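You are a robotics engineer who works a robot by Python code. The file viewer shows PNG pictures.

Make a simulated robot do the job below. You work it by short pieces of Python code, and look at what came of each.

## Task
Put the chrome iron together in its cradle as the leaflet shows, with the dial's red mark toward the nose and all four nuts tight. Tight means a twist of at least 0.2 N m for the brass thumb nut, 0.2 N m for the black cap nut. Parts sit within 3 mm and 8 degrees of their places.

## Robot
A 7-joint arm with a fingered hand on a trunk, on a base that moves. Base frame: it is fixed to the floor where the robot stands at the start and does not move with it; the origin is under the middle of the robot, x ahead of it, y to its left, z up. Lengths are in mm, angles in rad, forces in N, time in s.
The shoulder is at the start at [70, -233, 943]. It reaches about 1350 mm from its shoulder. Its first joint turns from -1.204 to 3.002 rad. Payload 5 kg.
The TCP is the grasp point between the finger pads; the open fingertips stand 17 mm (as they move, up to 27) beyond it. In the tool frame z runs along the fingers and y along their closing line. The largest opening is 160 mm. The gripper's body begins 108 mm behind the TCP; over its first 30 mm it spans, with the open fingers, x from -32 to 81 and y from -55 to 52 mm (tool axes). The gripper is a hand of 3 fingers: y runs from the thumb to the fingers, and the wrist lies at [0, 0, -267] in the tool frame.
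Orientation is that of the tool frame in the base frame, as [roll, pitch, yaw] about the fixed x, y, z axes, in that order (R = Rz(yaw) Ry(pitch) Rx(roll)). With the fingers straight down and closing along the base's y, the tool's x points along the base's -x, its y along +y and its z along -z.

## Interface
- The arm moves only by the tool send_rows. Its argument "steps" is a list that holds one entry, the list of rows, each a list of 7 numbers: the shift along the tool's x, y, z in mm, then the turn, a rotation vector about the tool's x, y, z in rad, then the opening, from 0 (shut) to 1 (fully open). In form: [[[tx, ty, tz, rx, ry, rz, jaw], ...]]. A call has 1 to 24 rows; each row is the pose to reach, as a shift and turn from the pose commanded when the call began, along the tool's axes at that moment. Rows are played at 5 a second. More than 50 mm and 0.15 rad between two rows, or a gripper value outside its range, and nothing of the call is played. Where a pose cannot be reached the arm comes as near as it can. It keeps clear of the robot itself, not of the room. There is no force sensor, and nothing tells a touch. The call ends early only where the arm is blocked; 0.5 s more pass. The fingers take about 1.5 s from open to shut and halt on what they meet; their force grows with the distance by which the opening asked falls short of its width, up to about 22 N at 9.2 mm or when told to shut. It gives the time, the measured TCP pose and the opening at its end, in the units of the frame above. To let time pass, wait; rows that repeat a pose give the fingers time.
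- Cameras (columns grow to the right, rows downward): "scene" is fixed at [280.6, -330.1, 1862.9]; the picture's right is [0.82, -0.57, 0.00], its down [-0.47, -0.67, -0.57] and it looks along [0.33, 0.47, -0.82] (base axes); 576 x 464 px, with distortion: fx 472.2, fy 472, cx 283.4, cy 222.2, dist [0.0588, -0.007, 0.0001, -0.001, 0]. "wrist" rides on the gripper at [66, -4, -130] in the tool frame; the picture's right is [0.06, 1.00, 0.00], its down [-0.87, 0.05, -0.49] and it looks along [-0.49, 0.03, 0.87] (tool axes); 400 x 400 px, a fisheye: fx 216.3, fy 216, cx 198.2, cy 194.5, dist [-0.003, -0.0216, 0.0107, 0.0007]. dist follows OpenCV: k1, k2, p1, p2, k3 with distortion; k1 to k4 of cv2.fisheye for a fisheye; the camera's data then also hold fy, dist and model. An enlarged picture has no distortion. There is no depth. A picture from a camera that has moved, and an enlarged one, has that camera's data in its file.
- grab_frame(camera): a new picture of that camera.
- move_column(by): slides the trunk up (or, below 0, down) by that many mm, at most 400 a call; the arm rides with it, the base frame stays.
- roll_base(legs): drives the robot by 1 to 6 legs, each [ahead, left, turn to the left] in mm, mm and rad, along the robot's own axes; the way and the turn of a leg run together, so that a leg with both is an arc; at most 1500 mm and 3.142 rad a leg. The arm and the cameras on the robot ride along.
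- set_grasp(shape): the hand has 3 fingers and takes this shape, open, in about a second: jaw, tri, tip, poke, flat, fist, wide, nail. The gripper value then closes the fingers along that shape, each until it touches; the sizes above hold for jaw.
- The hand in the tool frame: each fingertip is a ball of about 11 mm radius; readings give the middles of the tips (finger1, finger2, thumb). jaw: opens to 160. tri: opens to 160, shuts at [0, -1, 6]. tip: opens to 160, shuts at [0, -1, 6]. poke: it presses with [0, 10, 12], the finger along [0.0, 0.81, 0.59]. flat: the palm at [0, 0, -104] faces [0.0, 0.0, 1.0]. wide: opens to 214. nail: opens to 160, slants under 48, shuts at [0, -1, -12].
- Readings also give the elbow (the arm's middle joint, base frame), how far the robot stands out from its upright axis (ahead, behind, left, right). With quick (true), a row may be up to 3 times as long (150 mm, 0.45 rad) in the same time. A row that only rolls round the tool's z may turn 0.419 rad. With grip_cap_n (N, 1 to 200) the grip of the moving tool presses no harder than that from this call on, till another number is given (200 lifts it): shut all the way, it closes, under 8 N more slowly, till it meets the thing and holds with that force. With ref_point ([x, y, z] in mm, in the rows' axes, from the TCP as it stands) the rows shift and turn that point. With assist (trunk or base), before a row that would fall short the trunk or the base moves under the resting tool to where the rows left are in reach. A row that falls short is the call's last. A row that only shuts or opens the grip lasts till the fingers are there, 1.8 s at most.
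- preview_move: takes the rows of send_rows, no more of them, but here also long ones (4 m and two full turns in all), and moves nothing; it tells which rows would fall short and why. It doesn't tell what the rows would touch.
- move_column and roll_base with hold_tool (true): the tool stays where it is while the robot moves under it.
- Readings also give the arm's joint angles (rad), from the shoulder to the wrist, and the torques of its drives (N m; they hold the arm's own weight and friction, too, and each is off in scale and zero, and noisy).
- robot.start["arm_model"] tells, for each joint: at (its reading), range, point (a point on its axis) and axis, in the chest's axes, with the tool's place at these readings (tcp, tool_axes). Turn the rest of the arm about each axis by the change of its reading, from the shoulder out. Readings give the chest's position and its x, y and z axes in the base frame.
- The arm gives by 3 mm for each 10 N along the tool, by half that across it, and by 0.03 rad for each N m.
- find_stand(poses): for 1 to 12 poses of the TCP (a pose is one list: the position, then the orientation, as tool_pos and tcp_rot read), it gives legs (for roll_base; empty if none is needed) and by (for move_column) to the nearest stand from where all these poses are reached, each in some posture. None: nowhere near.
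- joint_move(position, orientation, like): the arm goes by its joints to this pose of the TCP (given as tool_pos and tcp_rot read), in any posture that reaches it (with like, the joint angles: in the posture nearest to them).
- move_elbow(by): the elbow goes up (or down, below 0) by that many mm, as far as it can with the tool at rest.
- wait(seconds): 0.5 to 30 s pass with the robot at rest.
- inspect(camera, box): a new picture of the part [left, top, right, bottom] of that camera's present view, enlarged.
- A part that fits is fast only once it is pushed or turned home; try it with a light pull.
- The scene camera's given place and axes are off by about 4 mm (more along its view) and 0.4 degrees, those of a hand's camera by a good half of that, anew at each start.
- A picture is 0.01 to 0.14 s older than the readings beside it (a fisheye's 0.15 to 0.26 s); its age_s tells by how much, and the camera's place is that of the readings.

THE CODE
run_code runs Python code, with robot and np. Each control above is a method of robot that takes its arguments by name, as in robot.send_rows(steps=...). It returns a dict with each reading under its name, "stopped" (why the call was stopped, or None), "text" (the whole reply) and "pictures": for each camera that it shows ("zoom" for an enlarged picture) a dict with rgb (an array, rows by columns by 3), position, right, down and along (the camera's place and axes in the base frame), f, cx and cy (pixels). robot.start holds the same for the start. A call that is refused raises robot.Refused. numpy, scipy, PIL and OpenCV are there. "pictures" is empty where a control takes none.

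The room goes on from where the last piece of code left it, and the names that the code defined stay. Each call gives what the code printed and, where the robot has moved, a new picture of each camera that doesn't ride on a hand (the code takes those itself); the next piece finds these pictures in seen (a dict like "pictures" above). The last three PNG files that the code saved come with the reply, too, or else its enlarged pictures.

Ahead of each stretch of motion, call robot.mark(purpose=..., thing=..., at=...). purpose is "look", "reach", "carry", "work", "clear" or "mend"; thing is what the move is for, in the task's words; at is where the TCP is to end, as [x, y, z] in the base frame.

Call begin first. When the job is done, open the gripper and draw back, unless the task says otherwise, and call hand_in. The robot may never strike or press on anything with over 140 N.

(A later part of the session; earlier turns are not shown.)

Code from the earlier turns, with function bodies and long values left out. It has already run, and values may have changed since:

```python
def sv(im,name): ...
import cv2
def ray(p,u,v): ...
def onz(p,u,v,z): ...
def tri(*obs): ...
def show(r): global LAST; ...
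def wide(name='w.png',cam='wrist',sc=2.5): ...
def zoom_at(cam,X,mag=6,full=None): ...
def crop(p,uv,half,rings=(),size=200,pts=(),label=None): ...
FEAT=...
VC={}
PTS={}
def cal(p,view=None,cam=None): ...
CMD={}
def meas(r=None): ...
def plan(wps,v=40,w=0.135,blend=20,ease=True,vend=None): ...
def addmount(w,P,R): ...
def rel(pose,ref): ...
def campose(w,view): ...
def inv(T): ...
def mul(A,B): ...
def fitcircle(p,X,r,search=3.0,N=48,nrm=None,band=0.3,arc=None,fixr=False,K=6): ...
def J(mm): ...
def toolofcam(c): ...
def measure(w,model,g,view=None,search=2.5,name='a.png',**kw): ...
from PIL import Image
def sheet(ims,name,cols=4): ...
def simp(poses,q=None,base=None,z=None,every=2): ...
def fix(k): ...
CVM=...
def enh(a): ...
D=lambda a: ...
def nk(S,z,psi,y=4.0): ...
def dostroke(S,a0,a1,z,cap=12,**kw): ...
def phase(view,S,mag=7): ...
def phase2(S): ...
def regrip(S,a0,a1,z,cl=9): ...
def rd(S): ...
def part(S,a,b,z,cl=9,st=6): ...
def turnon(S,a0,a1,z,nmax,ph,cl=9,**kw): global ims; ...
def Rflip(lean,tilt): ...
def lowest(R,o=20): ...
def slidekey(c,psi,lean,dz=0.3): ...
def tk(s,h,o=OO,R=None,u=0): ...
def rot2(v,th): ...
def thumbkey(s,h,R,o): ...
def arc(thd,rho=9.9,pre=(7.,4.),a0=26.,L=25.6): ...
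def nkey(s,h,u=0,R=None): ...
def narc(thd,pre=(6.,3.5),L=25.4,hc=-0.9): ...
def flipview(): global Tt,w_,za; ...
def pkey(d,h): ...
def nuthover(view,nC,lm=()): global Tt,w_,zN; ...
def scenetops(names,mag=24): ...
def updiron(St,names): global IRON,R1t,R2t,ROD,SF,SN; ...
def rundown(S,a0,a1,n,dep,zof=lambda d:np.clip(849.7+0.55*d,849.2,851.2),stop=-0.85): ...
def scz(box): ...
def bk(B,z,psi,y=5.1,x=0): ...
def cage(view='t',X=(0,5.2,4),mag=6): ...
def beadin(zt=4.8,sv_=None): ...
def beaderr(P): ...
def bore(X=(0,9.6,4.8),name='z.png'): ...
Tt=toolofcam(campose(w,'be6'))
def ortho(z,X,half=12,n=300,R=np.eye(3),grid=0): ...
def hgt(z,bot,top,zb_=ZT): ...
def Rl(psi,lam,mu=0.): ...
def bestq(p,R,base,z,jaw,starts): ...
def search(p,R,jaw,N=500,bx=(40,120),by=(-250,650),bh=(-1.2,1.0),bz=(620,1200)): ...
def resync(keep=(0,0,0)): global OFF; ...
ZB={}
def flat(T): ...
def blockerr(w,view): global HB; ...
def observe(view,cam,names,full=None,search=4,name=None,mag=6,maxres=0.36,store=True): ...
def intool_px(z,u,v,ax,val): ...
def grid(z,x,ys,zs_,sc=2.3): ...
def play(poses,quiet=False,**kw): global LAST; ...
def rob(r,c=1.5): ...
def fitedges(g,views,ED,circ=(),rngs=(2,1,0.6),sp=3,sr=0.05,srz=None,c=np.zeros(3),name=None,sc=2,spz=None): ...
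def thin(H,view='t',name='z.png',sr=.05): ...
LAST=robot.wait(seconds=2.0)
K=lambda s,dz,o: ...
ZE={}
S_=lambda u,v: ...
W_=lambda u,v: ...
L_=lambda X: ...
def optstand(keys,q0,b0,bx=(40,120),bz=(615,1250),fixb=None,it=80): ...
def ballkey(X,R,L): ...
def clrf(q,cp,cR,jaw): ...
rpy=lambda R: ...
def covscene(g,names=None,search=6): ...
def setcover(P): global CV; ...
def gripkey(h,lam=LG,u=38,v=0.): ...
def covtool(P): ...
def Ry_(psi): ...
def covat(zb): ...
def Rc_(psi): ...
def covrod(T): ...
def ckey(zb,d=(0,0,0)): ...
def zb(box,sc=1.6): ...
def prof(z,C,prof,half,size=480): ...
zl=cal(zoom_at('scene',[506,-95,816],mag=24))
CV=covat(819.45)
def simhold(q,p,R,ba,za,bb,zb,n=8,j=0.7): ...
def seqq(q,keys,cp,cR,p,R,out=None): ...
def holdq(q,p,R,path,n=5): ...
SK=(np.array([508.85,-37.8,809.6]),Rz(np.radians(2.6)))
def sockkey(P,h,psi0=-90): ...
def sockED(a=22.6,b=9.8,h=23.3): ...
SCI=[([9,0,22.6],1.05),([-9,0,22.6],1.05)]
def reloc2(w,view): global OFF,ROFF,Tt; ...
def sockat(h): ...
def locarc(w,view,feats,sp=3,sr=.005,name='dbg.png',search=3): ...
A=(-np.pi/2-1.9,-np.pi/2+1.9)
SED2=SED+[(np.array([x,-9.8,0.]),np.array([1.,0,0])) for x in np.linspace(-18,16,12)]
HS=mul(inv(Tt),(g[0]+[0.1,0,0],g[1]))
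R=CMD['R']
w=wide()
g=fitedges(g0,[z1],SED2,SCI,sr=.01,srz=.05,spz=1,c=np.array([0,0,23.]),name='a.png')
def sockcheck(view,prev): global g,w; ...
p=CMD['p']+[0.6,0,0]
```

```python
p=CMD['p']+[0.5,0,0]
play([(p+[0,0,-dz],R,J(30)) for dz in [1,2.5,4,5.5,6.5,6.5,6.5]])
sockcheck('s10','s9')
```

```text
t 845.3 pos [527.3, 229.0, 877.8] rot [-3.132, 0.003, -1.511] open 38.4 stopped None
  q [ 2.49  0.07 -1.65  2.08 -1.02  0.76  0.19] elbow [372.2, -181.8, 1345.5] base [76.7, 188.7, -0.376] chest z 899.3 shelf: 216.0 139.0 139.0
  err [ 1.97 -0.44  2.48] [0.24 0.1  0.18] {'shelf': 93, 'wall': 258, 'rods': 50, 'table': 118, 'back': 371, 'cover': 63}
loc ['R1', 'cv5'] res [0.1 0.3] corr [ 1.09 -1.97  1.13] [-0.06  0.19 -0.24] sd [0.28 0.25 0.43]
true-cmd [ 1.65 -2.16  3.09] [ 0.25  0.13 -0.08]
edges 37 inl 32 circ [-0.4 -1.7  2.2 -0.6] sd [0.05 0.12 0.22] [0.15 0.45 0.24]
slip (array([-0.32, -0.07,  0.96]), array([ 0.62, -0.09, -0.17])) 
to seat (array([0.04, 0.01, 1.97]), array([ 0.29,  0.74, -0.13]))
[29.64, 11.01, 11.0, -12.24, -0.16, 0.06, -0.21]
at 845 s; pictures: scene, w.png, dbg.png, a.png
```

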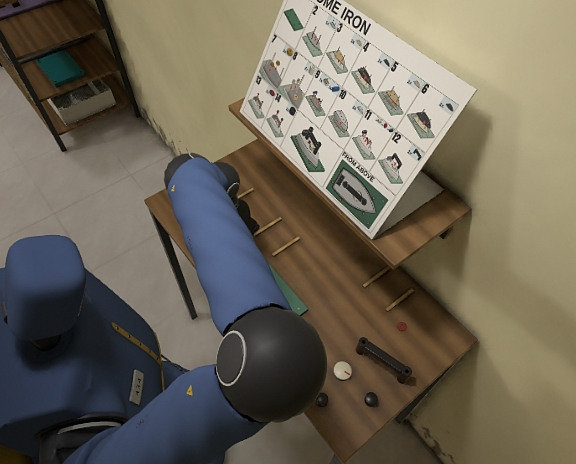

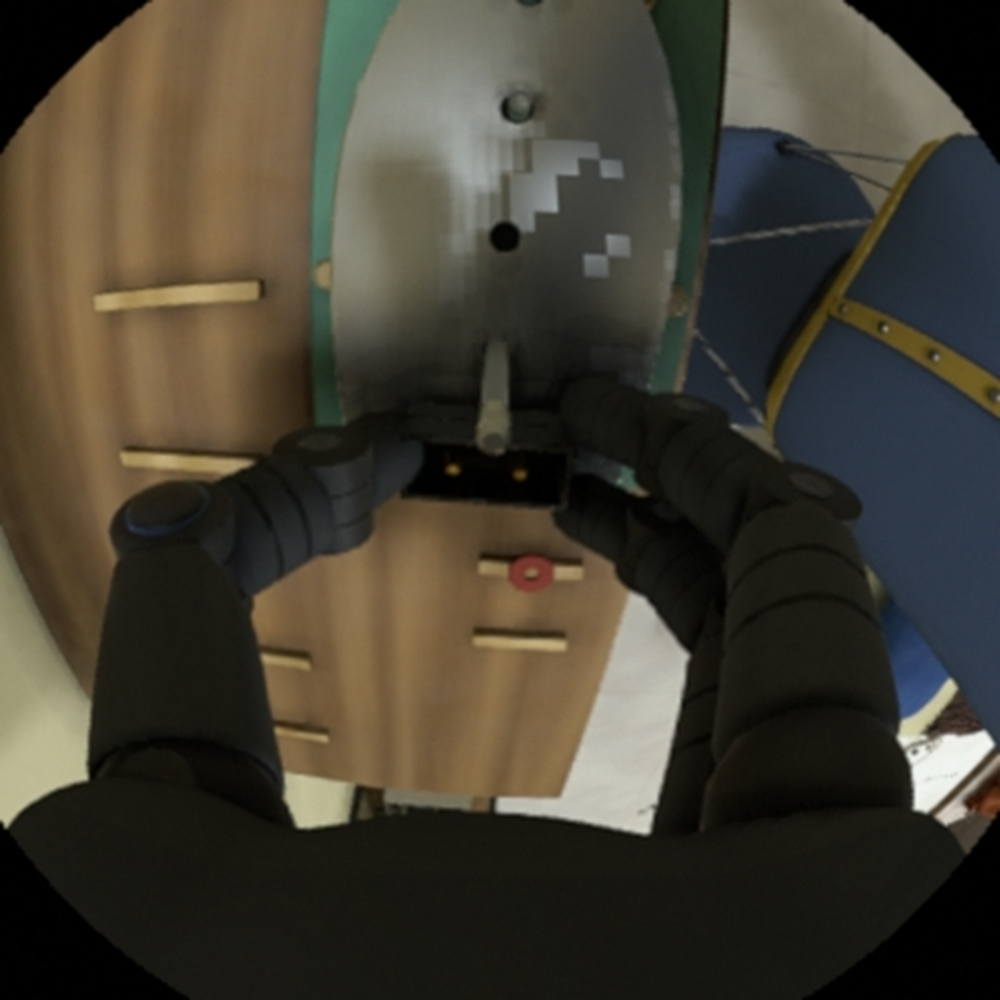

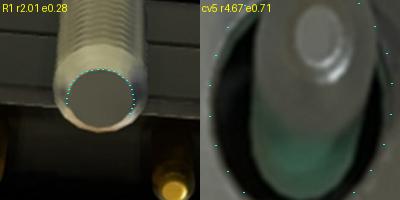

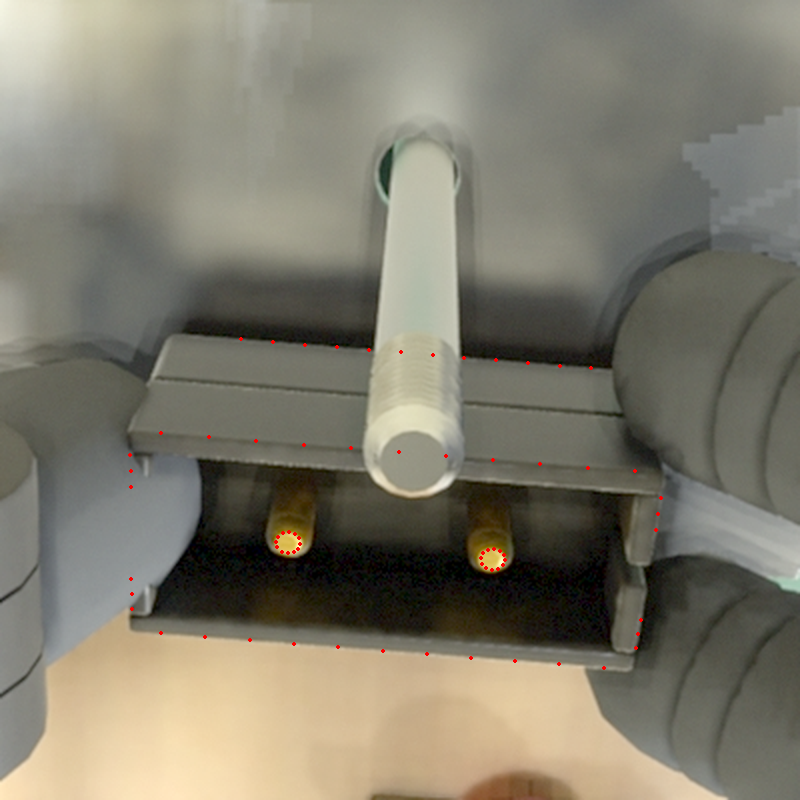

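```python
def hgt(view,prev):
    """socket above the cover, from one picture"""
    global w
    w=wide();addmount(w,*meas());VC[view]=np.zeros(6);fc=cal(w,view);T=toolofcam(campose(w,view));o={}
    g0=mul(T,HS);z1=cal(zoom_at('wrist',g0[0]+[0,-5,5],mag=4,full=fc),view)
    g=fitedges(g0,[z1],SED2,SCI,sr=.01,srz=.05,spz=2,c=np.array([0,0,23.]),name='a.png')
    for n,r,arc in [('cv4',4.9,None),('R1',1.97,A),('wash2',11,None)]:
        z=cal(zoom_at('wrist',PTS[n],mag=6,full=fc),view);f=fitcircle(z,PTS[n],r,search=3,arc=arc);o[n]=(onz(z,*f['uv'],PTS[n][2])-PTS[n])[:2].round(2),round(f['r'],3)
    print(rel(g,sockat(0)),rel(mul(inv(T),g),HS),o,LAST['joint torques']);return z1
za=hgt('s11','s10')
p=CMD['p'].copy()
robot.mark(purpose='work',thing='black socket',at=[float(x) for x in p-[0,0,3]])
play([(p+[0,0,-dz],R,J(26)) for dz in [0,1.5,3,3,3]],grip_cap_n=20)
zb_=hgt('s12','s10')
sheet([enh(za['rgb']),enh(zb_['rgb'])],'a.png',2)
```

```text
edges 37 inl 32 circ [-0.4 -1.4  2.2 -0.4] sd [0.05 0.12 0.23] [0.16 0.45 0.24]
(array([-0.75,  2.14,  0.89]), array([0.28, 0.58, 0.13])) (array([-0.34, -0.08,  0.96]), array([ 0.57, -0.07, -0.16])) {'cv4': (array([-0.46,  2.47]), np.float64(4.251)), 'R1': (array([-0.94,  1.46]), np.float64(1.974)), 'wash2': (array([-0.31,  0.57]), np.float64(10.915))} [29.64, 11.01, 11.0, -12.24, -0.16, 0.06, -0.21]
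t 846.5 pos [526.5, 227.2, 876.5] rot [-3.13, 0.005, -1.51] open 38.1 stopped None
  q [ 2.49  0.07 -1.65  2.08 -1.02  0.76  0.19] elbow [372.2, -181.8, 1345.5] base [76.7, 188.7, -0.376] chest z 899.4 shelf: 216.0 139.0 139.0
  err [ 1.17 -2.24  4.18] [ 0.36 -0.01  0.24] {'shelf': 93, 'wall': 258, 'rods': 50, 'table': 117, 'back': 371, 'cover': 63}
edges 36 inl 33 circ [-0.8 -1.4  2.1 -0.9] sd [0.05 0.11 0.21] [0.15 0.44 0.23]
(array([-0.93,  1.67,  1.28]), array([0.5 , 0.63, 0.25])) (array([-0.17, -0.07,  2.5 ]), array([ 0.74, -0.09, -0.17])) {'cv4': (array([-0.24,  2.2 ]), np.float64(4.561)), 'R1': (array([-0.76,  1.16]), np.float64(1.977)), 'wash2': (array([-0.41,  0.48]), np.float64(10.924))} [27.85, 9.74, 9.62, -9.63, -0.19, 0.13, -0.06]
at 847 s; pictures: scene, w.png, a.png
```

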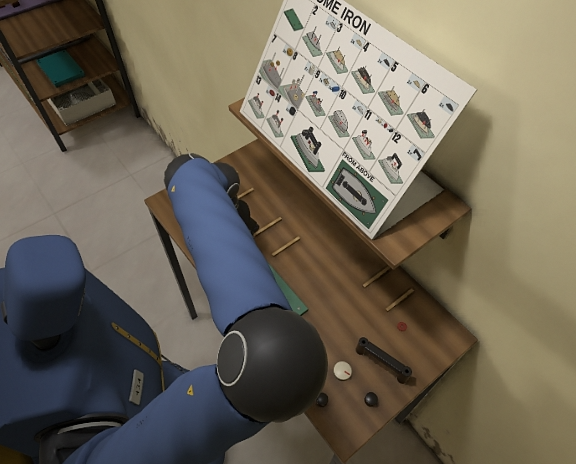

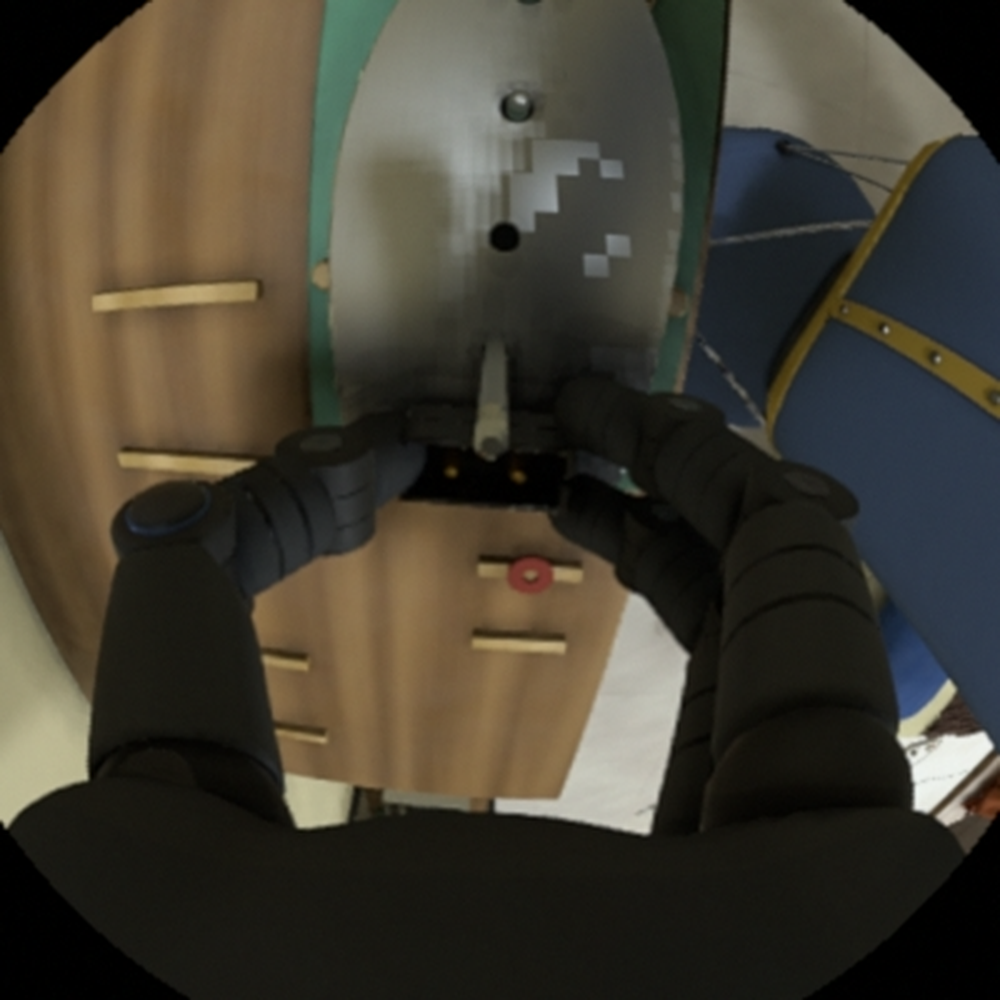

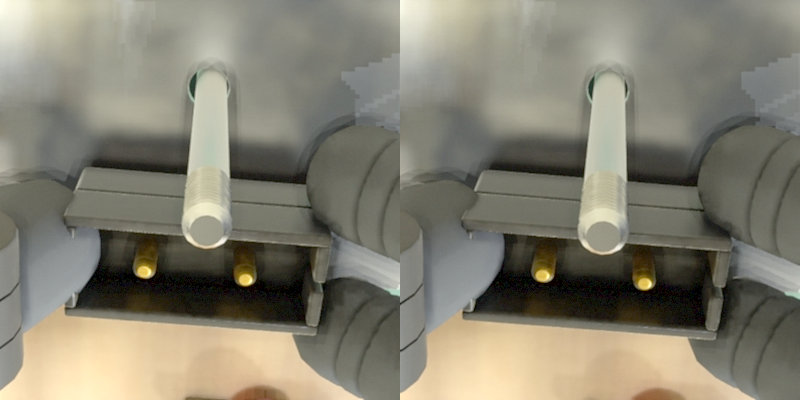

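```python
p=CMD['p'].copy()
robot.mark(purpose='clear',thing='black socket',at=[float(p[0]),float(p[1]-5),950.])
play([(p+[0,0,2.5],R,J(34)),(p+[0,0,4],R,J(42)),(p+[0,0,4],R,J(52)),(p+[0,0,5],R,J(58))],quiet=True,grip_cap_n=200)
ps=plan([(p+[0,0,40],R,J(60),20),(p+[0,0,75],R,J(60),30)])
play(ps+[ps[-1]]*2)
w=wide();addmount(w,*meas());VC['s13']=np.zeros(6)
locarc(w,'s13',dict(R1=A,R2=None,wash2=None))
fc=cal(w,'s13');z1=cal(zoom_at('wrist',sockat(10)[0],mag=6,full=fc),'s13')
g=fitedges(sockat(1),[z1],SED2,SCI,sr=.01,srz=.05,spz=2,c=np.array([0,0,23.]),name='a.png');print(rel(g,sockat(0)))
Pc=measure(w,{k:CVM[k] for k in['cv4','cv5','cv3','cv6']},CV,'s13',search=2,name='b.png',sr=.003);print(rel(Pc,CV))
```

```text
t 849.7 pos [528.5, 226.2, 949.8] rot [-3.132, 0.003, -1.511] open 59.4 stopped None
  q [ 2.57  0.1  -1.63  2.   -1.06  0.89  0.11] elbow [330.3, -180.9, 1373.0] base [76.7, 188.7, -0.376] chest z 899.1 shelf: 249.0 156.0 136.0
  err [ 3.17 -3.24  2.48] [0.24 0.1  0.18] {'shelf': 91, 'wall': 257, 'rods': 88, 'table': 188, 'back': 360, 'cover': 132}
loc ['R1', 'R2', 'wash2'] res [0.2 0.3 0.1] corr [ 0.71 -0.48 -0.58] [ 0.23  0.53 -0.29] sd [0.3  0.18 0.13]
true-cmd [ 2.67 -3.24  0.84] [ 0.43  0.55 -0.18]
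edges 45 inl 44 circ [-1.9 -1.1  1.3 -0.9] sd [0.04 0.09 0.26] [0.13 0.48 0.17]
(array([0.14, 0.72, 2.27]), array([ 0.75, -0.16, -0.89]))
fit n 3 res [0.2 0.4 0.2] sd [0.11 0.1  0.61] [0.17 0.17 0.2 ]
(array([-0.96, -0.61, -1.73]), array([-0.  , -0.  , -0.38]))
at 850 s; pictures: scene, dbg.png, a.png, b.png
```

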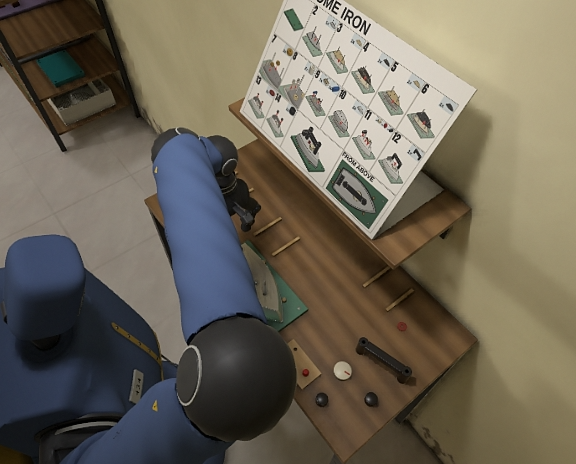

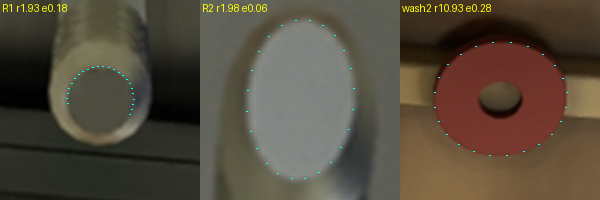

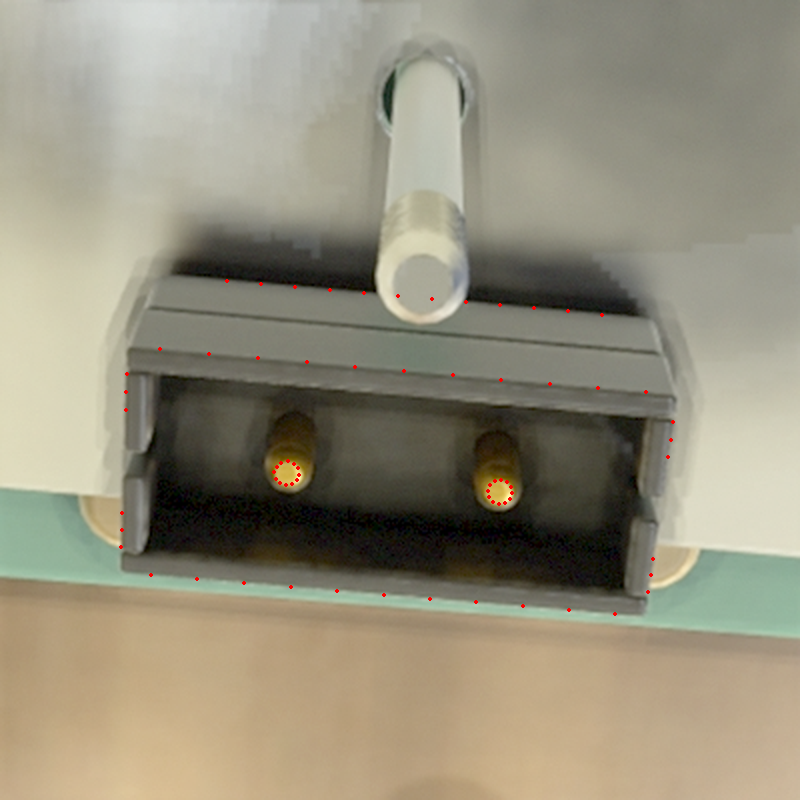

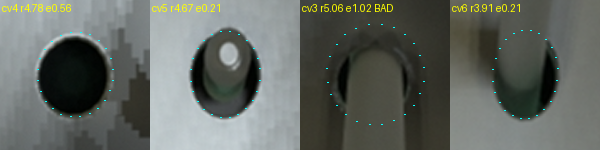

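```python
ZS13=z1;GS13=g
LAMP=np.array([511.9,-93.1,809.6])
robot.mark(purpose='reach',thing='red lamp',at=[512,-93,811])
OFF=np.array([2.4,-1.6,-0.5]);ROFF=np.eye(3)
k=fix((np.r_[LAMP[:2],868],D(-87.6)))
ps=plan([([523,180,958],None,J(80),35),([516,30,958],k[1],J(130),48),([k[0][0],-70,915],k[1],J(160),42),(k[0],k[1],J(160),28)])
simp(ps,every=0)
play(ps)
r=show(robot.set_grasp(shape='nail'));CMD['jaw']=1.0;print(r['text'])
ps=plan([(k[0]-[0,0,18],k[1],J(34),12)]);play(ps+[ps[-1]]*3);print(LAST['fingertips'])
w=wide();addmount(w,*meas());VC['l1']=np.zeros(6);fc=cal(w,'l1');reloc2(w,'l1')
z1=cal(zoom_at('wrist',Tt[0]+Tt[1]@[0,0,-4],mag=3.5,full=fc),'l1');sv(np.array(Image.fromarray(enh(z1['rgb'])).resize((1200,1200),Image.LANCZOS)),'a.png')
zs=cal(zoom_at('scene',sockat(12)[0],mag=16));sv(enh(zs['rgb']),'b.png')
```

```text
worst {'shelf': 92, 'wall': 256, 'rods': 88, 'table': 106, 'back': 318, 'cover': 128, 'm': 24}
t 852.2 pos [511.3, -92.1, 867.3] rot [3.141, 0.006, -1.524] open 160.0 stopped None
  q [ 2.57  0.58 -1.97  2.27 -1.17  0.75 -0.32] elbow [205.1, -412.1, 1303.0] base [76.7, 188.7, -0.376] chest z 898.7 shelf: 236.0 167.0 167.0
  err [ 1.8 -0.6 -1.2] [0.34 0.05 0.28] {'shelf': 120, 'wall': 289, 'rods': 171, 'table': 107, 'back': 318, 'cover': 129}
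t 853.1 pos [511.7, -91.8, 867.1] rot [3.141, 0.006, -1.524] open 160.0 stopped None
  q [ 2.57  0.58 -1.97  2.27 -1.17  0.74 -0.32] elbow [210.5, -411.3, 1300.8] base [76.7, 188.7, -0.376] chest z 898.6 shelf: 236.0 166.0 166.0
clock: 853.1
tool_pos: [511.7, -91.8, 867.1]
tcp_rot: [3.141, 0.006, -1.524]
opening: 160.0
shape: nail
fingertips: [[14.3, 90.7, 6.3], [-15.2, 91.6, 6.6], [0.3, -91.8, 4.3]]
joint angles: [2.569, 0.576, -1.967, 2.267, -1.166, 0.745, -0.316]
joint torques: [31.05, -7.8, 12.87, -12.47, 0.03, -0.03, -0.14]
elbow: [210.5, -411.3, 1300.8]
trunk travel left (down, up): [-290.0, 650.0]
robot x, y, heading: [76.7, 188.7, -0.376]
stands out: [615.0, 280.0, 280.0, 606.0]
chest position: [75.2, 186.3, 898.6]
chest axes: [[0.9299, -0.3677, -0.0031], [0.3677, 0.9299, 0.0033], [0.0017, -0.0042, 1.0]]
t 855.5 pos [511.5, -93.8, 849.9] rot [3.141, 0.006, -1.524] open 33.8 stopped None
  q [ 2.54  0.58 -1.97  2.29 -1.16  0.71 -0.3 ] elbow [217.9, -414.3, 1293.6] base [76.7, 188.7, -0.376] chest z 898.6 shelf: 230.0 167.0 167.0
  err [ 2.  -2.3 -0.6] [0.34 0.05 0.28] {'shelf': 120, 'wall': 288, 'rods': 165, 'table': 90, 'back': 322, 'cover': 121}
[[15.1, 25.6, -13.1], [-15.6, 25.6, -12.5], [-0.3, -32.7, -10.3]]
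true-cmd [ 1.63 -1.15 -2.04] [0.31 0.07 0.23]
at 855 s; pictures: scene, w.png, a.png, b.png
```

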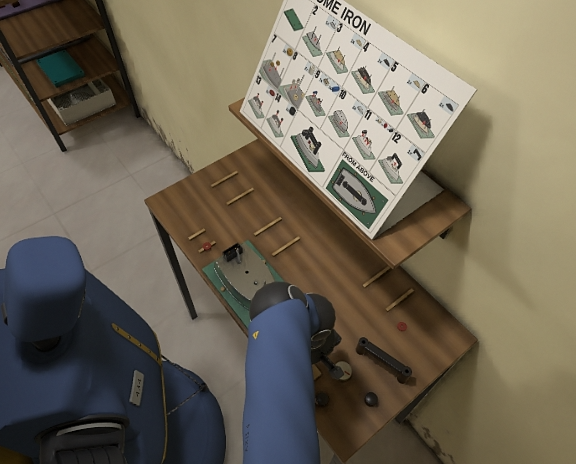

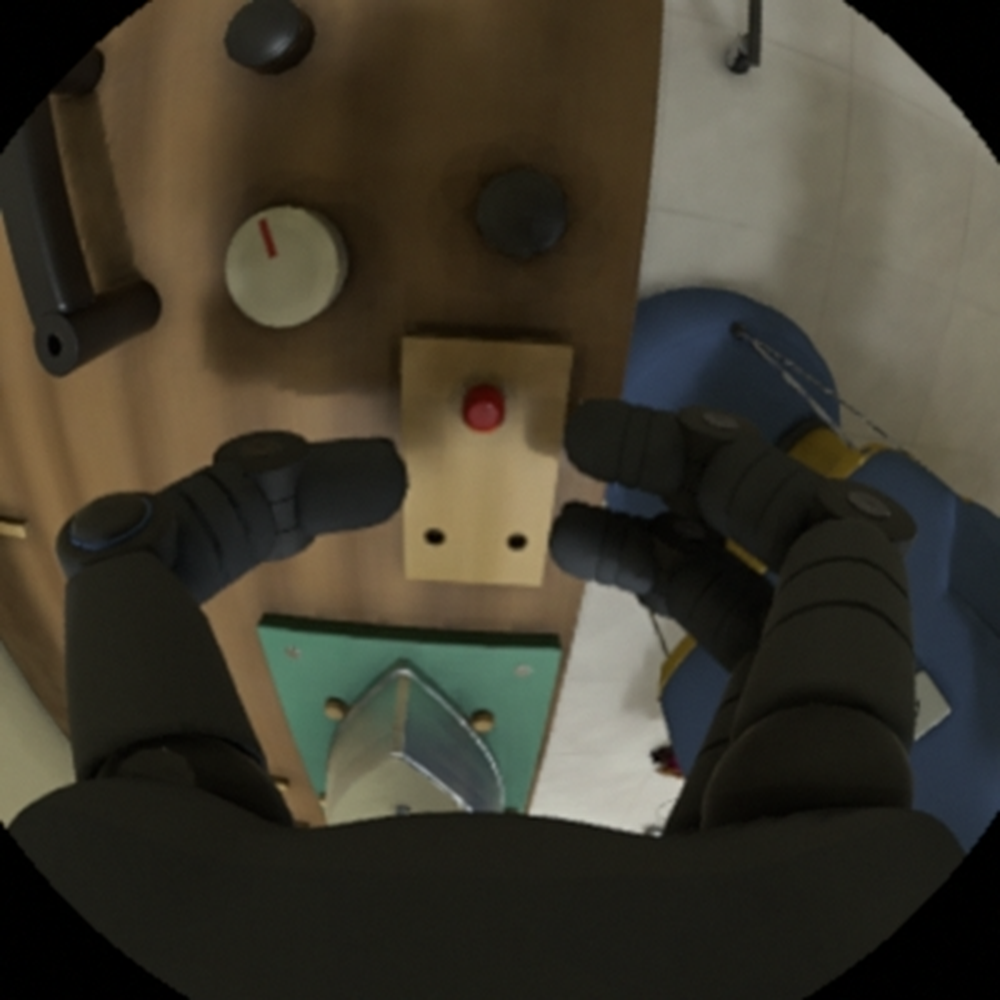

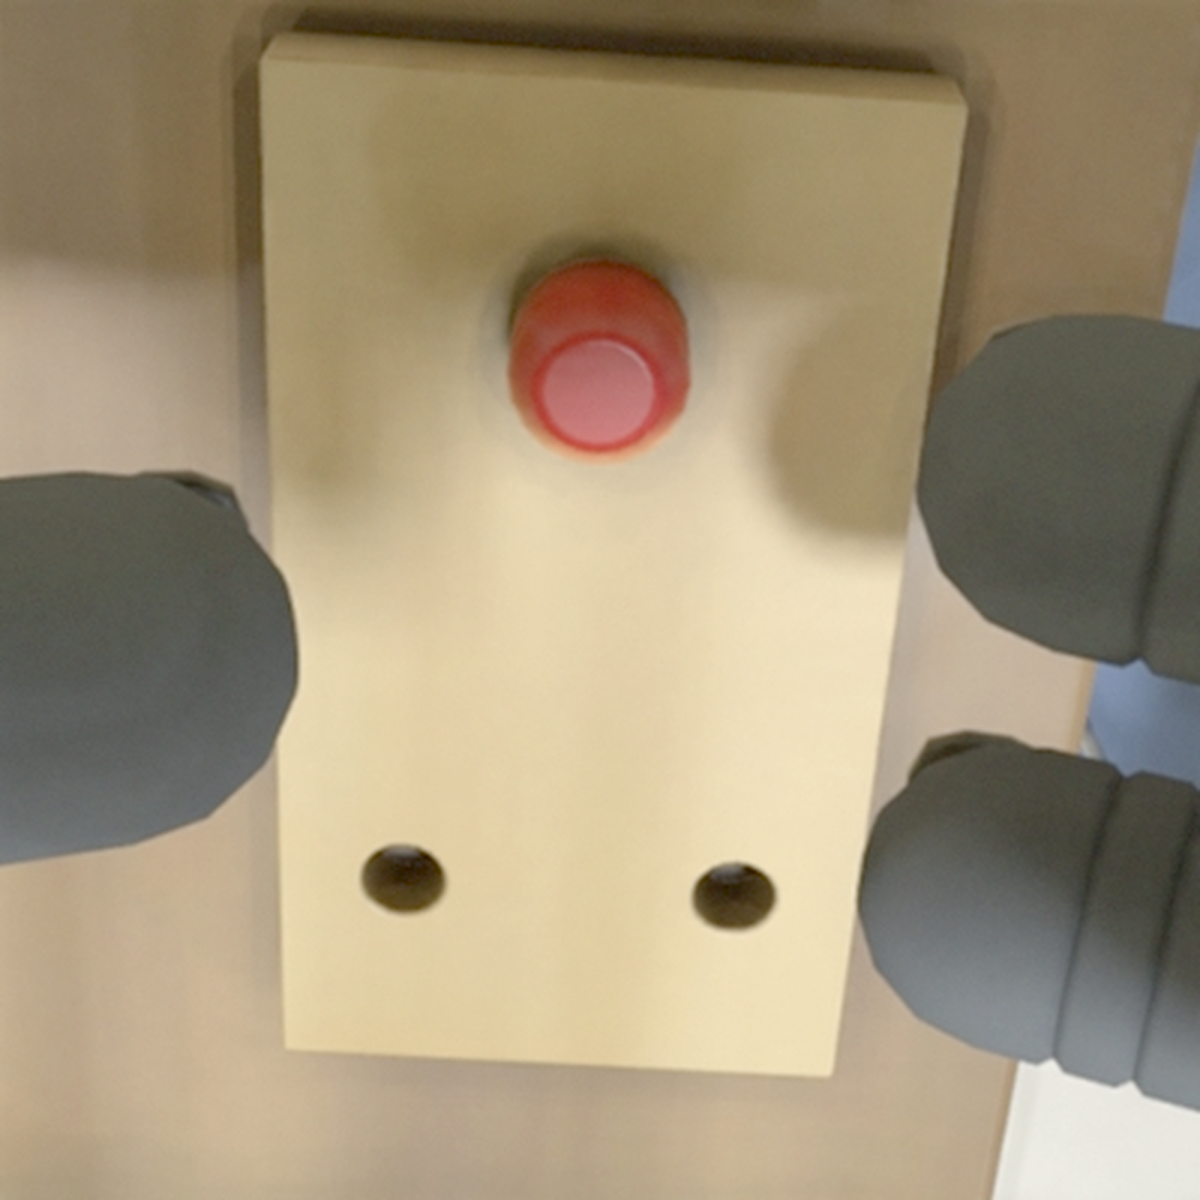

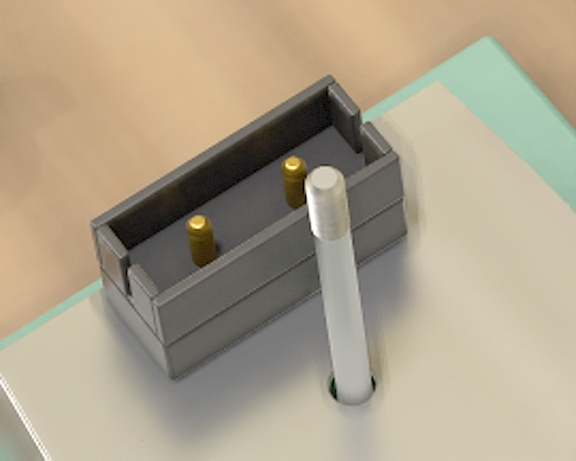

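```python
ZL1=z1
for L in ([9,0,22.9],[-9,0,22.9]):
    X=GS13[0]+GS13[1]@np.array(L);f1=fitcircle(zs,X,1.05,search=1.5,band=.2);f2=fitcircle(ZS13,X,1.05,search=1,band=.2)
    Y,e=tri((zs,*f1['uv']),(ZS13,*f2['uv']));print(Y,e,'h over cover',Y[2]-857.55)
X=PTS['R1'];f1=fitcircle(zs,X,1.9,search=1.8,band=.2);f2=fitcircle(ZS13,X,1.95,search=1,band=.15,arc=A);print('R1',tri((zs,*f1['uv']),(ZS13,*f2['uv'])),X)
def toolpt(z,u,v,T,zt):
    o,d=ray(z,u,v);o=T[1].T@(o-T[0]);d=T[1].T@d;return o+d*(zt-o[2])/d[2]
for nm,(u,v) in dict(thumb_corner=(236,490),thumb_c2=(250,530),f2corner=(924,742),f2b=(910,778),f1=(998,336)).items():
    print(nm,[toolpt(z1,(u+.5)/3-.5,(v+.5)/3-.5,Tt,zt).round(1) for zt in (0,-2)])
ims=[]
for L in ([5,-25,-3],[-10,21,-3],[20,21,-3]):
    zz=cal(zoom_at('wrist',Tt[0]+Tt[1]@np.array(L,float),mag=9,full=fc),'l1');ims.append(np.array(Image.fromarray(enh(zz['rgb'])).resize((640,640),Image.LANCZOS)))
sheet(ims,'a.png',3)
```

```text
[535.16 229.59 880.5 ] [0.33, 0.33] h over cover 22.9452935074645
[517.23 229.21 879.85] [0.26, 0.26] h over cover 22.303077673994494
R1 (array([527.24, 201.51, 920.75]), [0.44, 0.44]) [527.6  200.93 921.35]
thumb_corner [array([  5.3, -24.9,   0. ]), array([  6.3, -24.5,  -2. ])]
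thumb_c2 [array([  2.5, -24. ,   0. ]), array([  3.4, -23.7,  -2. ])]
f2corner [array([-10.9,  23. ,   0. ]), array([-9.8, 22.6, -2. ])]
f2b [array([-14. ,  22.4,   0. ]), array([-12.7,  22. ,  -2. ])]
f1 [array([19.4, 23.7,  0. ]), array([20.1, 23.3, -2. ])]
at 855 s; pictures: a.png
```

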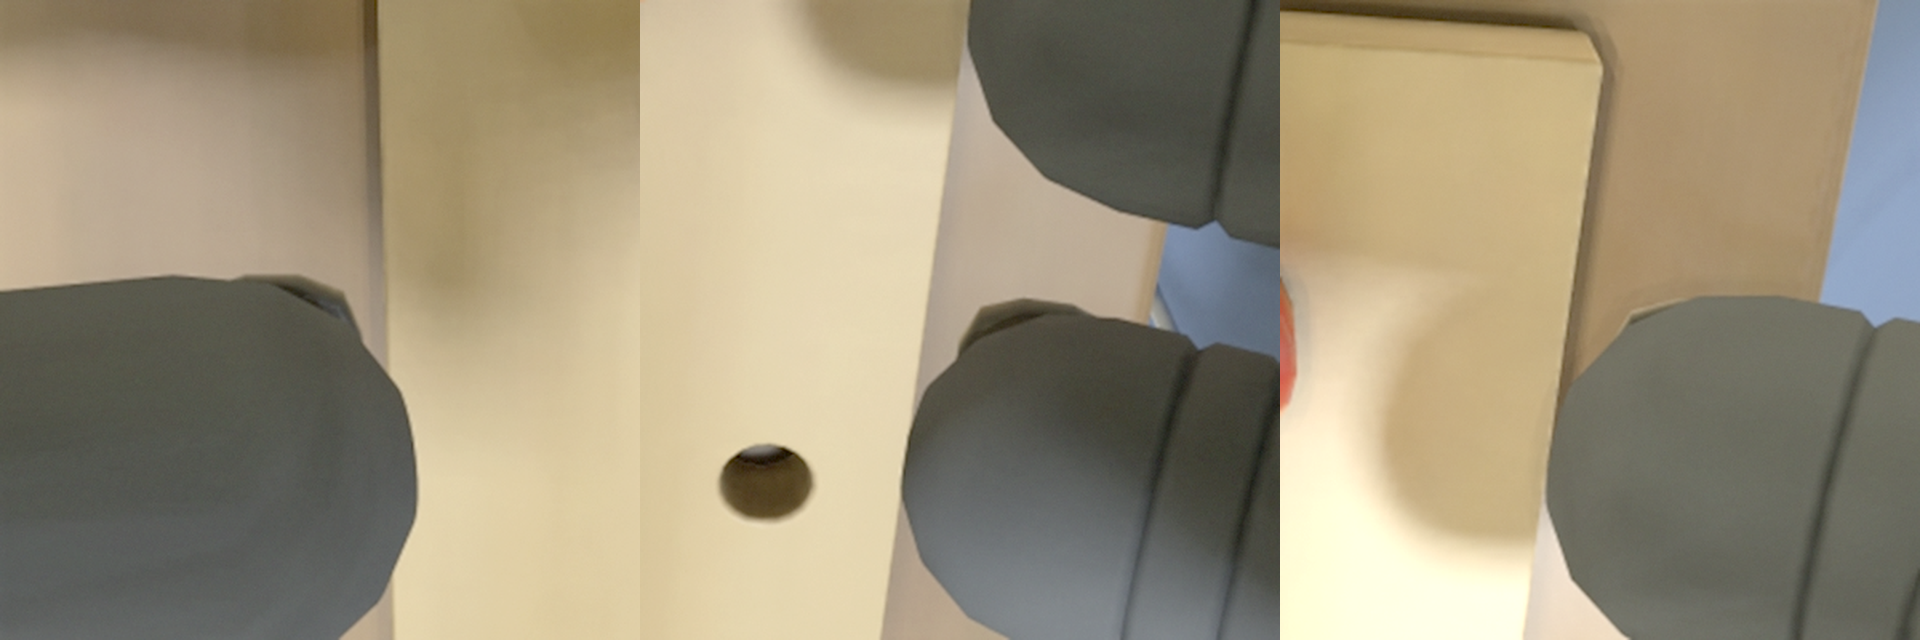

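```python
def circ(w,view,X,r,search=2.5,arc=None,mag=6,band=.14,ims=None,label='',nrm=None):
    X=np.array(X,float);z=cal(zoom_at('wrist',X,mag=mag,full=cal(w,view)),view);f=fitcircle(z,X,r,search=search,arc=arc,nrm=nrm)
    X1=onz(z,*f['uv'],X[2]);f=fitcircle(z,X1,f['r'],search=0,band=band,arc=arc,nrm=nrm);X1=onz(z,*f['uv'],X[2])
    if ims is not None:
        mmpp=np.linalg.norm(X-z['position'])/z['f'];ims.append(crop(dict(z,rgb=enh(z['rgb'])),f['uv'],max(r*1.7,6)/mmpp,[f['ring']],size=320,label='%s r%.2f e%.2f'%(label,f['r'],f['res'])))
    return X1,f['r'],z,f['uv']
ims=[]
h1=circ(w,'l1',SK[0]+SK[1]@[16.1,0,0],3.5,ims=ims);h2=circ(w,'l1',SK[0]+SK[1]@[-16.1,0,0],3.5,ims=ims)
print(h1[:2],h2[:2],np.linalg.norm(h1[0]-h2[0]),(h1[0]+h2[0])/2-SK[0])
d=circ(w,'l1',PTS['dialT'],19.9,band=.05,ims=ims);print(d[0]-PTS['dialT'],d[1])
lt=circ(w,'l1',LAMP+[0,0,10.6],5.4,ims=ims);print(lt[0]-LAMP,lt[1])
lb=circ(w,'l1',LAMP,7.4,arc=(-np.pi/2-1.2,-np.pi/2+1.2),search=1.5,ims=ims);print(lb[0]-LAMP,lb[1])
ims.append(cv2.resize(prof(lt[2],np.r_[lt[0][:2],809.6],[(7.4,0),(7.4,6.5),(5.4,10.6)],12),(320,320)))
sheet(ims,'a.png',6)
print(tri((zl,*fitcircle(zl,LAMP+[0,0,10.6],5.4,search=1)['uv']),(lt[2],*lt[3])))
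```

```text
(array([525.59, -39.02, 809.6 ]), np.float64(4.071654612448518)) (array([494.1 , -40.52, 809.6 ]), np.float64(4.048638853016312)) 31.53026670176801 [ 1.   -1.97  0.  ]
[ 0.3  -0.89  0.  ] 19.767333704805928
[ 1.27 -0.97 10.6 ] 5.320829828761077
[ 0.62 -1.82  0.  ] 7.321332347194267
(array([513.22, -92.06, 815.88]), [0.24, 0.24])
at 855 s; pictures: a.png
```

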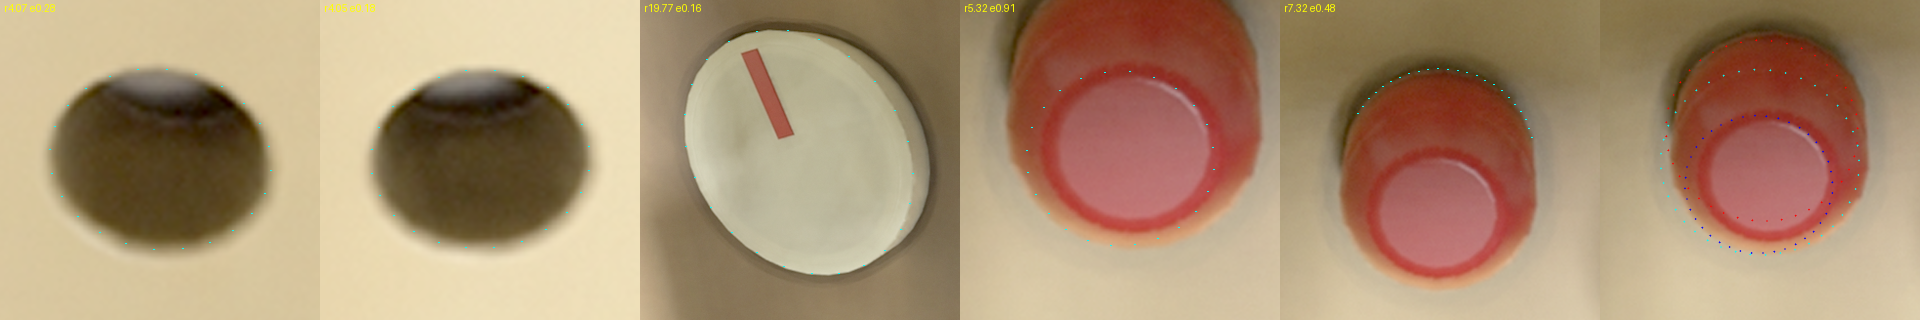

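```python
ims=[]
lt=circ(w,'l1',LAMP+[0.6,-1.5,10.6],4.35,search=1,band=.1,ims=ims);print(lt[0]-LAMP,lt[1])
fz=fitcircle(zl,LAMP+[0,0,10.6],4.35,search=1,band=.1);fe=fitcircle(ZE['lamp'],LAMP+[0,0,10.6],4.35,search=1,band=.1);print(fz['r'],fe['r'])
print(tri((zl,*fz['uv']),(ZE['lamp'],*fe['uv'])),tri((lt[2],*lt[3]),(ZE['lamp'],*fe['uv'])))
print(onz(zl,*fz['uv'],820.2)-LAMP,onz(ZE['lamp'],*fe['uv'],820.2)-LAMP)
sheet(ims,'a.png',6)
LL=np.r_[(lt[0][:2]+lb[0][:2])/2,809.6]
for n,X,r in [('bh1',h1[0],4.06),('bh2',h2[0],4.06),('dialL',d[0],19.8),('lampT',lt[0],lt[1])]: PTS[n]=X.copy();FEAT[n]=(X.copy(),r)
Rg=D(-87.6)
k=fix((LL+[0,0,5]-Rg@[-7.7,-1.5,0],Rg));print(k[0],CMD['p'])
ps=plan([(k[0],k[1],J(24),12)]);play(ps+[ps[-1]]*3);print(LAST['fingertips'])
w=wide();addmount(w,*meas());VC['l2']=np.zeros(6)
locarc(w,'l2',dict(bh1=None,bh2=None,dialL=None,lampT=None),search=2.5)
print('lamp in tool',Tt[1].T@(LL-Tt[0]))
z1=cal(zoom_at('wrist',Tt[0]+Tt[1]@[0,0,-4],mag=4.5,full=cal(w,'l2')),'l2');sv(np.array(Image.fromarray(enh(z1['rgb'])).resize((1000,1000),Image.LANCZOS)),'a.png')
```

```text
[ 1.19 -0.78 10.6 ] 5.136309996481644
5.1390957264180095 4.989109886603982
(array([512.25, -93.4 , 818.3 ]), [0.02, 0.02]) (array([512.66, -93.28, 818.7 ]), [0.4, 0.4])
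[-0.1  -0.72 10.6 ] [ 0.34  0.19 10.6 ]
[ 510.   -101.01  816.64] [509.5 -91.5 850.5]
t 857.0 pos [510.8, -101.3, 815.1] rot [3.14, -0.002, -1.531] open 24.2 stopped None
  q [ 2.5   0.58 -1.99  2.32 -1.14  0.64 -0.28] elbow [236.0, -425.3, 1280.4] base [76.7, 188.7, -0.376] chest z 898.4 shelf: 221.0 171.0 171.0
  err [ 0.8  -0.29 -1.54] [0.19 0.15 0.1 ] {'shelf': 125, 'wall': 288, 'rods': 160, 'table': 54, 'back': 326, 'cover': 120}
[[14.8, 22.9, -12.5], [-14.5, 22.4, -11.7], [0.6, -24.2, -13.5]]
loc ['bh1', 'bh2', 'dialL', 'lampT'] res [1.  2.5 2.2 2.5] corr [3.16 1.8  0.81] [-0.79  1.27  0.12] sd [0.84 0.49 0.3 ]
true-cmd [ 1.76 -0.1  -2.02] [-0.66  1.44  0.06]
lamp in tool [-6.74 -1.43  4.88]
at 857 s; pictures: scene, w.png, dbg.png, a.png
```

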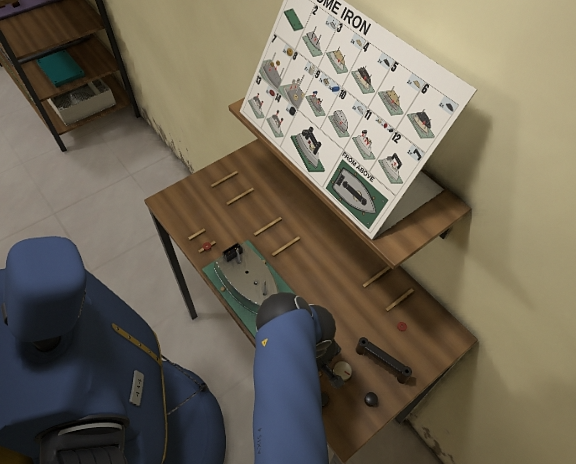

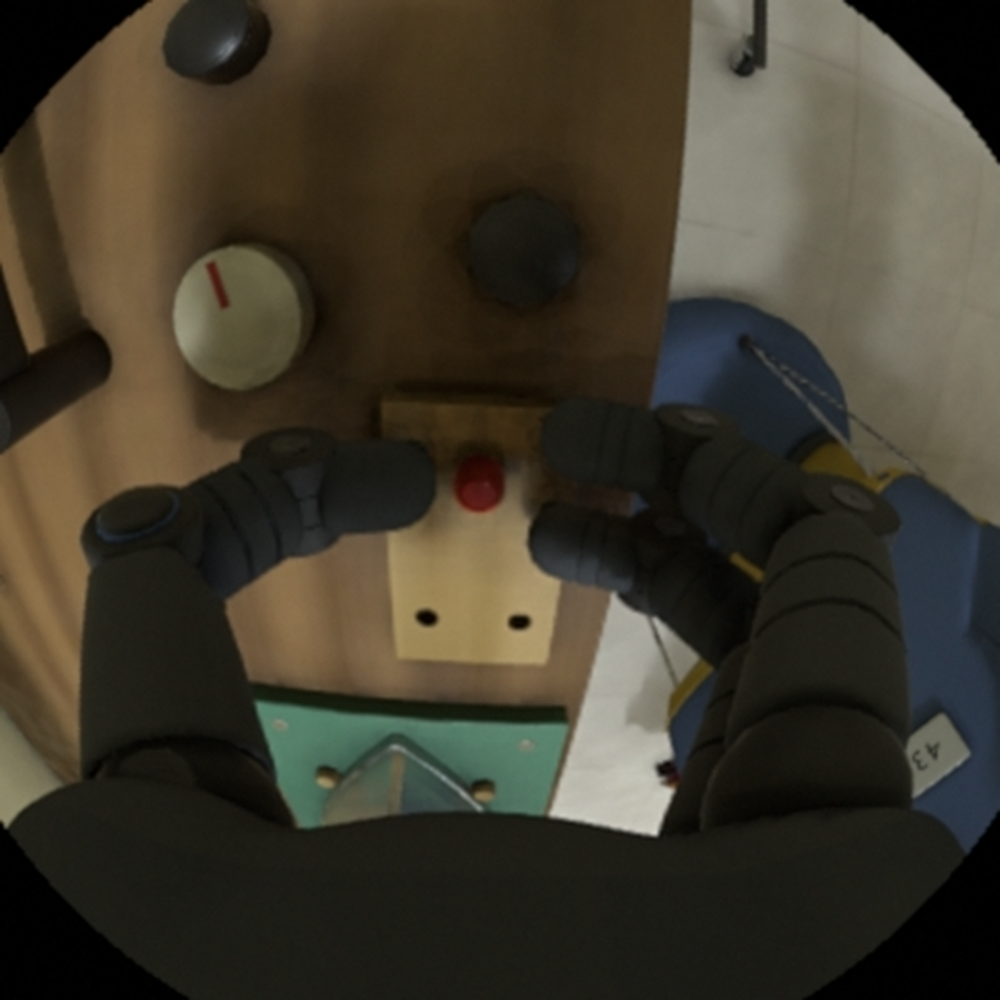

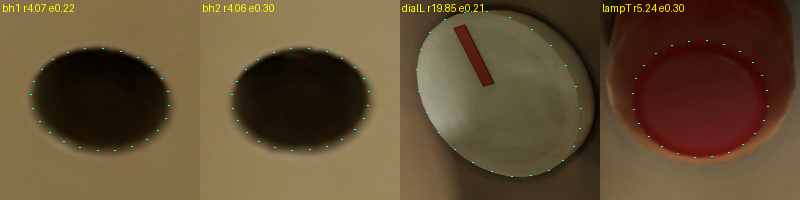

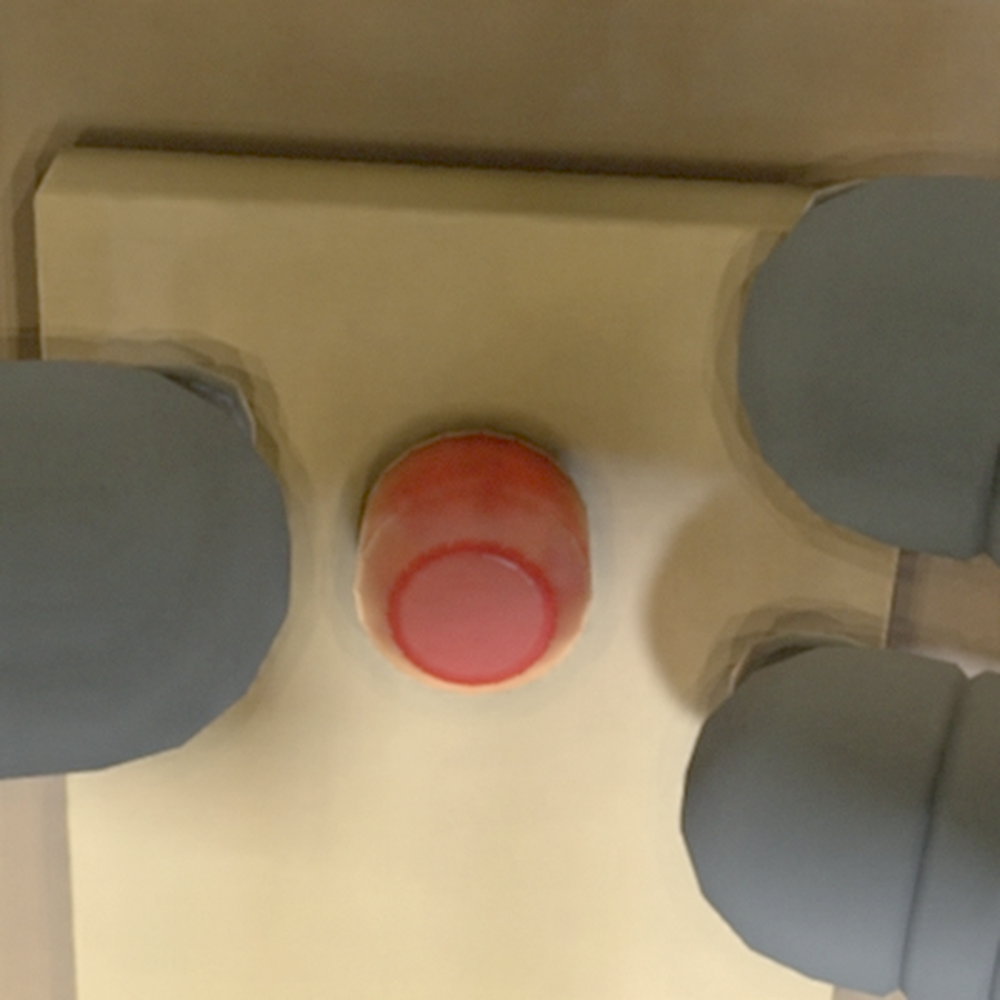

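```python
VC['l2']=np.zeros(6);ims=[]
g1=circ(w,'l2',PTS['bh1'],4.06,ims=ims);g2=circ(w,'l2',PTS['bh2'],4.06,ims=ims);gd=circ(w,'l2',PTS['dialL'],19.8,band=.05);gl=circ(w,'l2',PTS['lampT'],5.15,search=2,band=.1,ims=ims)
print('spacing',np.linalg.norm(g1[0]-g2[0]),g1[1],g2[1],gd[1],gl[1])
for a,b in [(h1,g1),(h2,g2),(d,gd),(lt,gl)]: print(tri((a[2],*a[3]),(b[2],*b[3])))
for zt in (806,807,808,809,810):
    print(zt,[round(np.linalg.norm(onz(a[2],*a[3],zt)-onz(b[2],*b[3],zt)),2) for a,b in [(h1,h2),(g1,g2)]])
zB=ZB['dial'];zq=cal(zoom_at('wrist',[541,-114,806],mag=10,full=cal(w,'l2')),'l2')
sheet([np.array(Image.fromarray(enh(z['rgb'])).resize((960,960),Image.LANCZOS)) for z in (zB,zq)],'a.png',2)
```

```text
spacing 31.78629517883522 4.0665994873659645 4.063697138945945 19.84470781643038 5.2245038930794845
(array([525.48, -41.82, 813.49]), [0.1, 0.1])
(array([494.71, -43.41, 813.7 ]), [0.07, 0.07])
(array([ 580.55, -137.45,  816.45]), [0.03, 0.03])
(array([512.81, -93.27, 818.69]), [0.25, 0.25])
806 [np.float64(32.2), np.float64(32.63)]
807 [np.float64(32.02), np.float64(32.4)]
808 [np.float64(31.83), np.float64(32.16)]
809 [np.float64(31.64), np.float64(31.93)]
810 [np.float64(31.46), np.float64(31.69)]
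at 857 s; pictures: a.png
```

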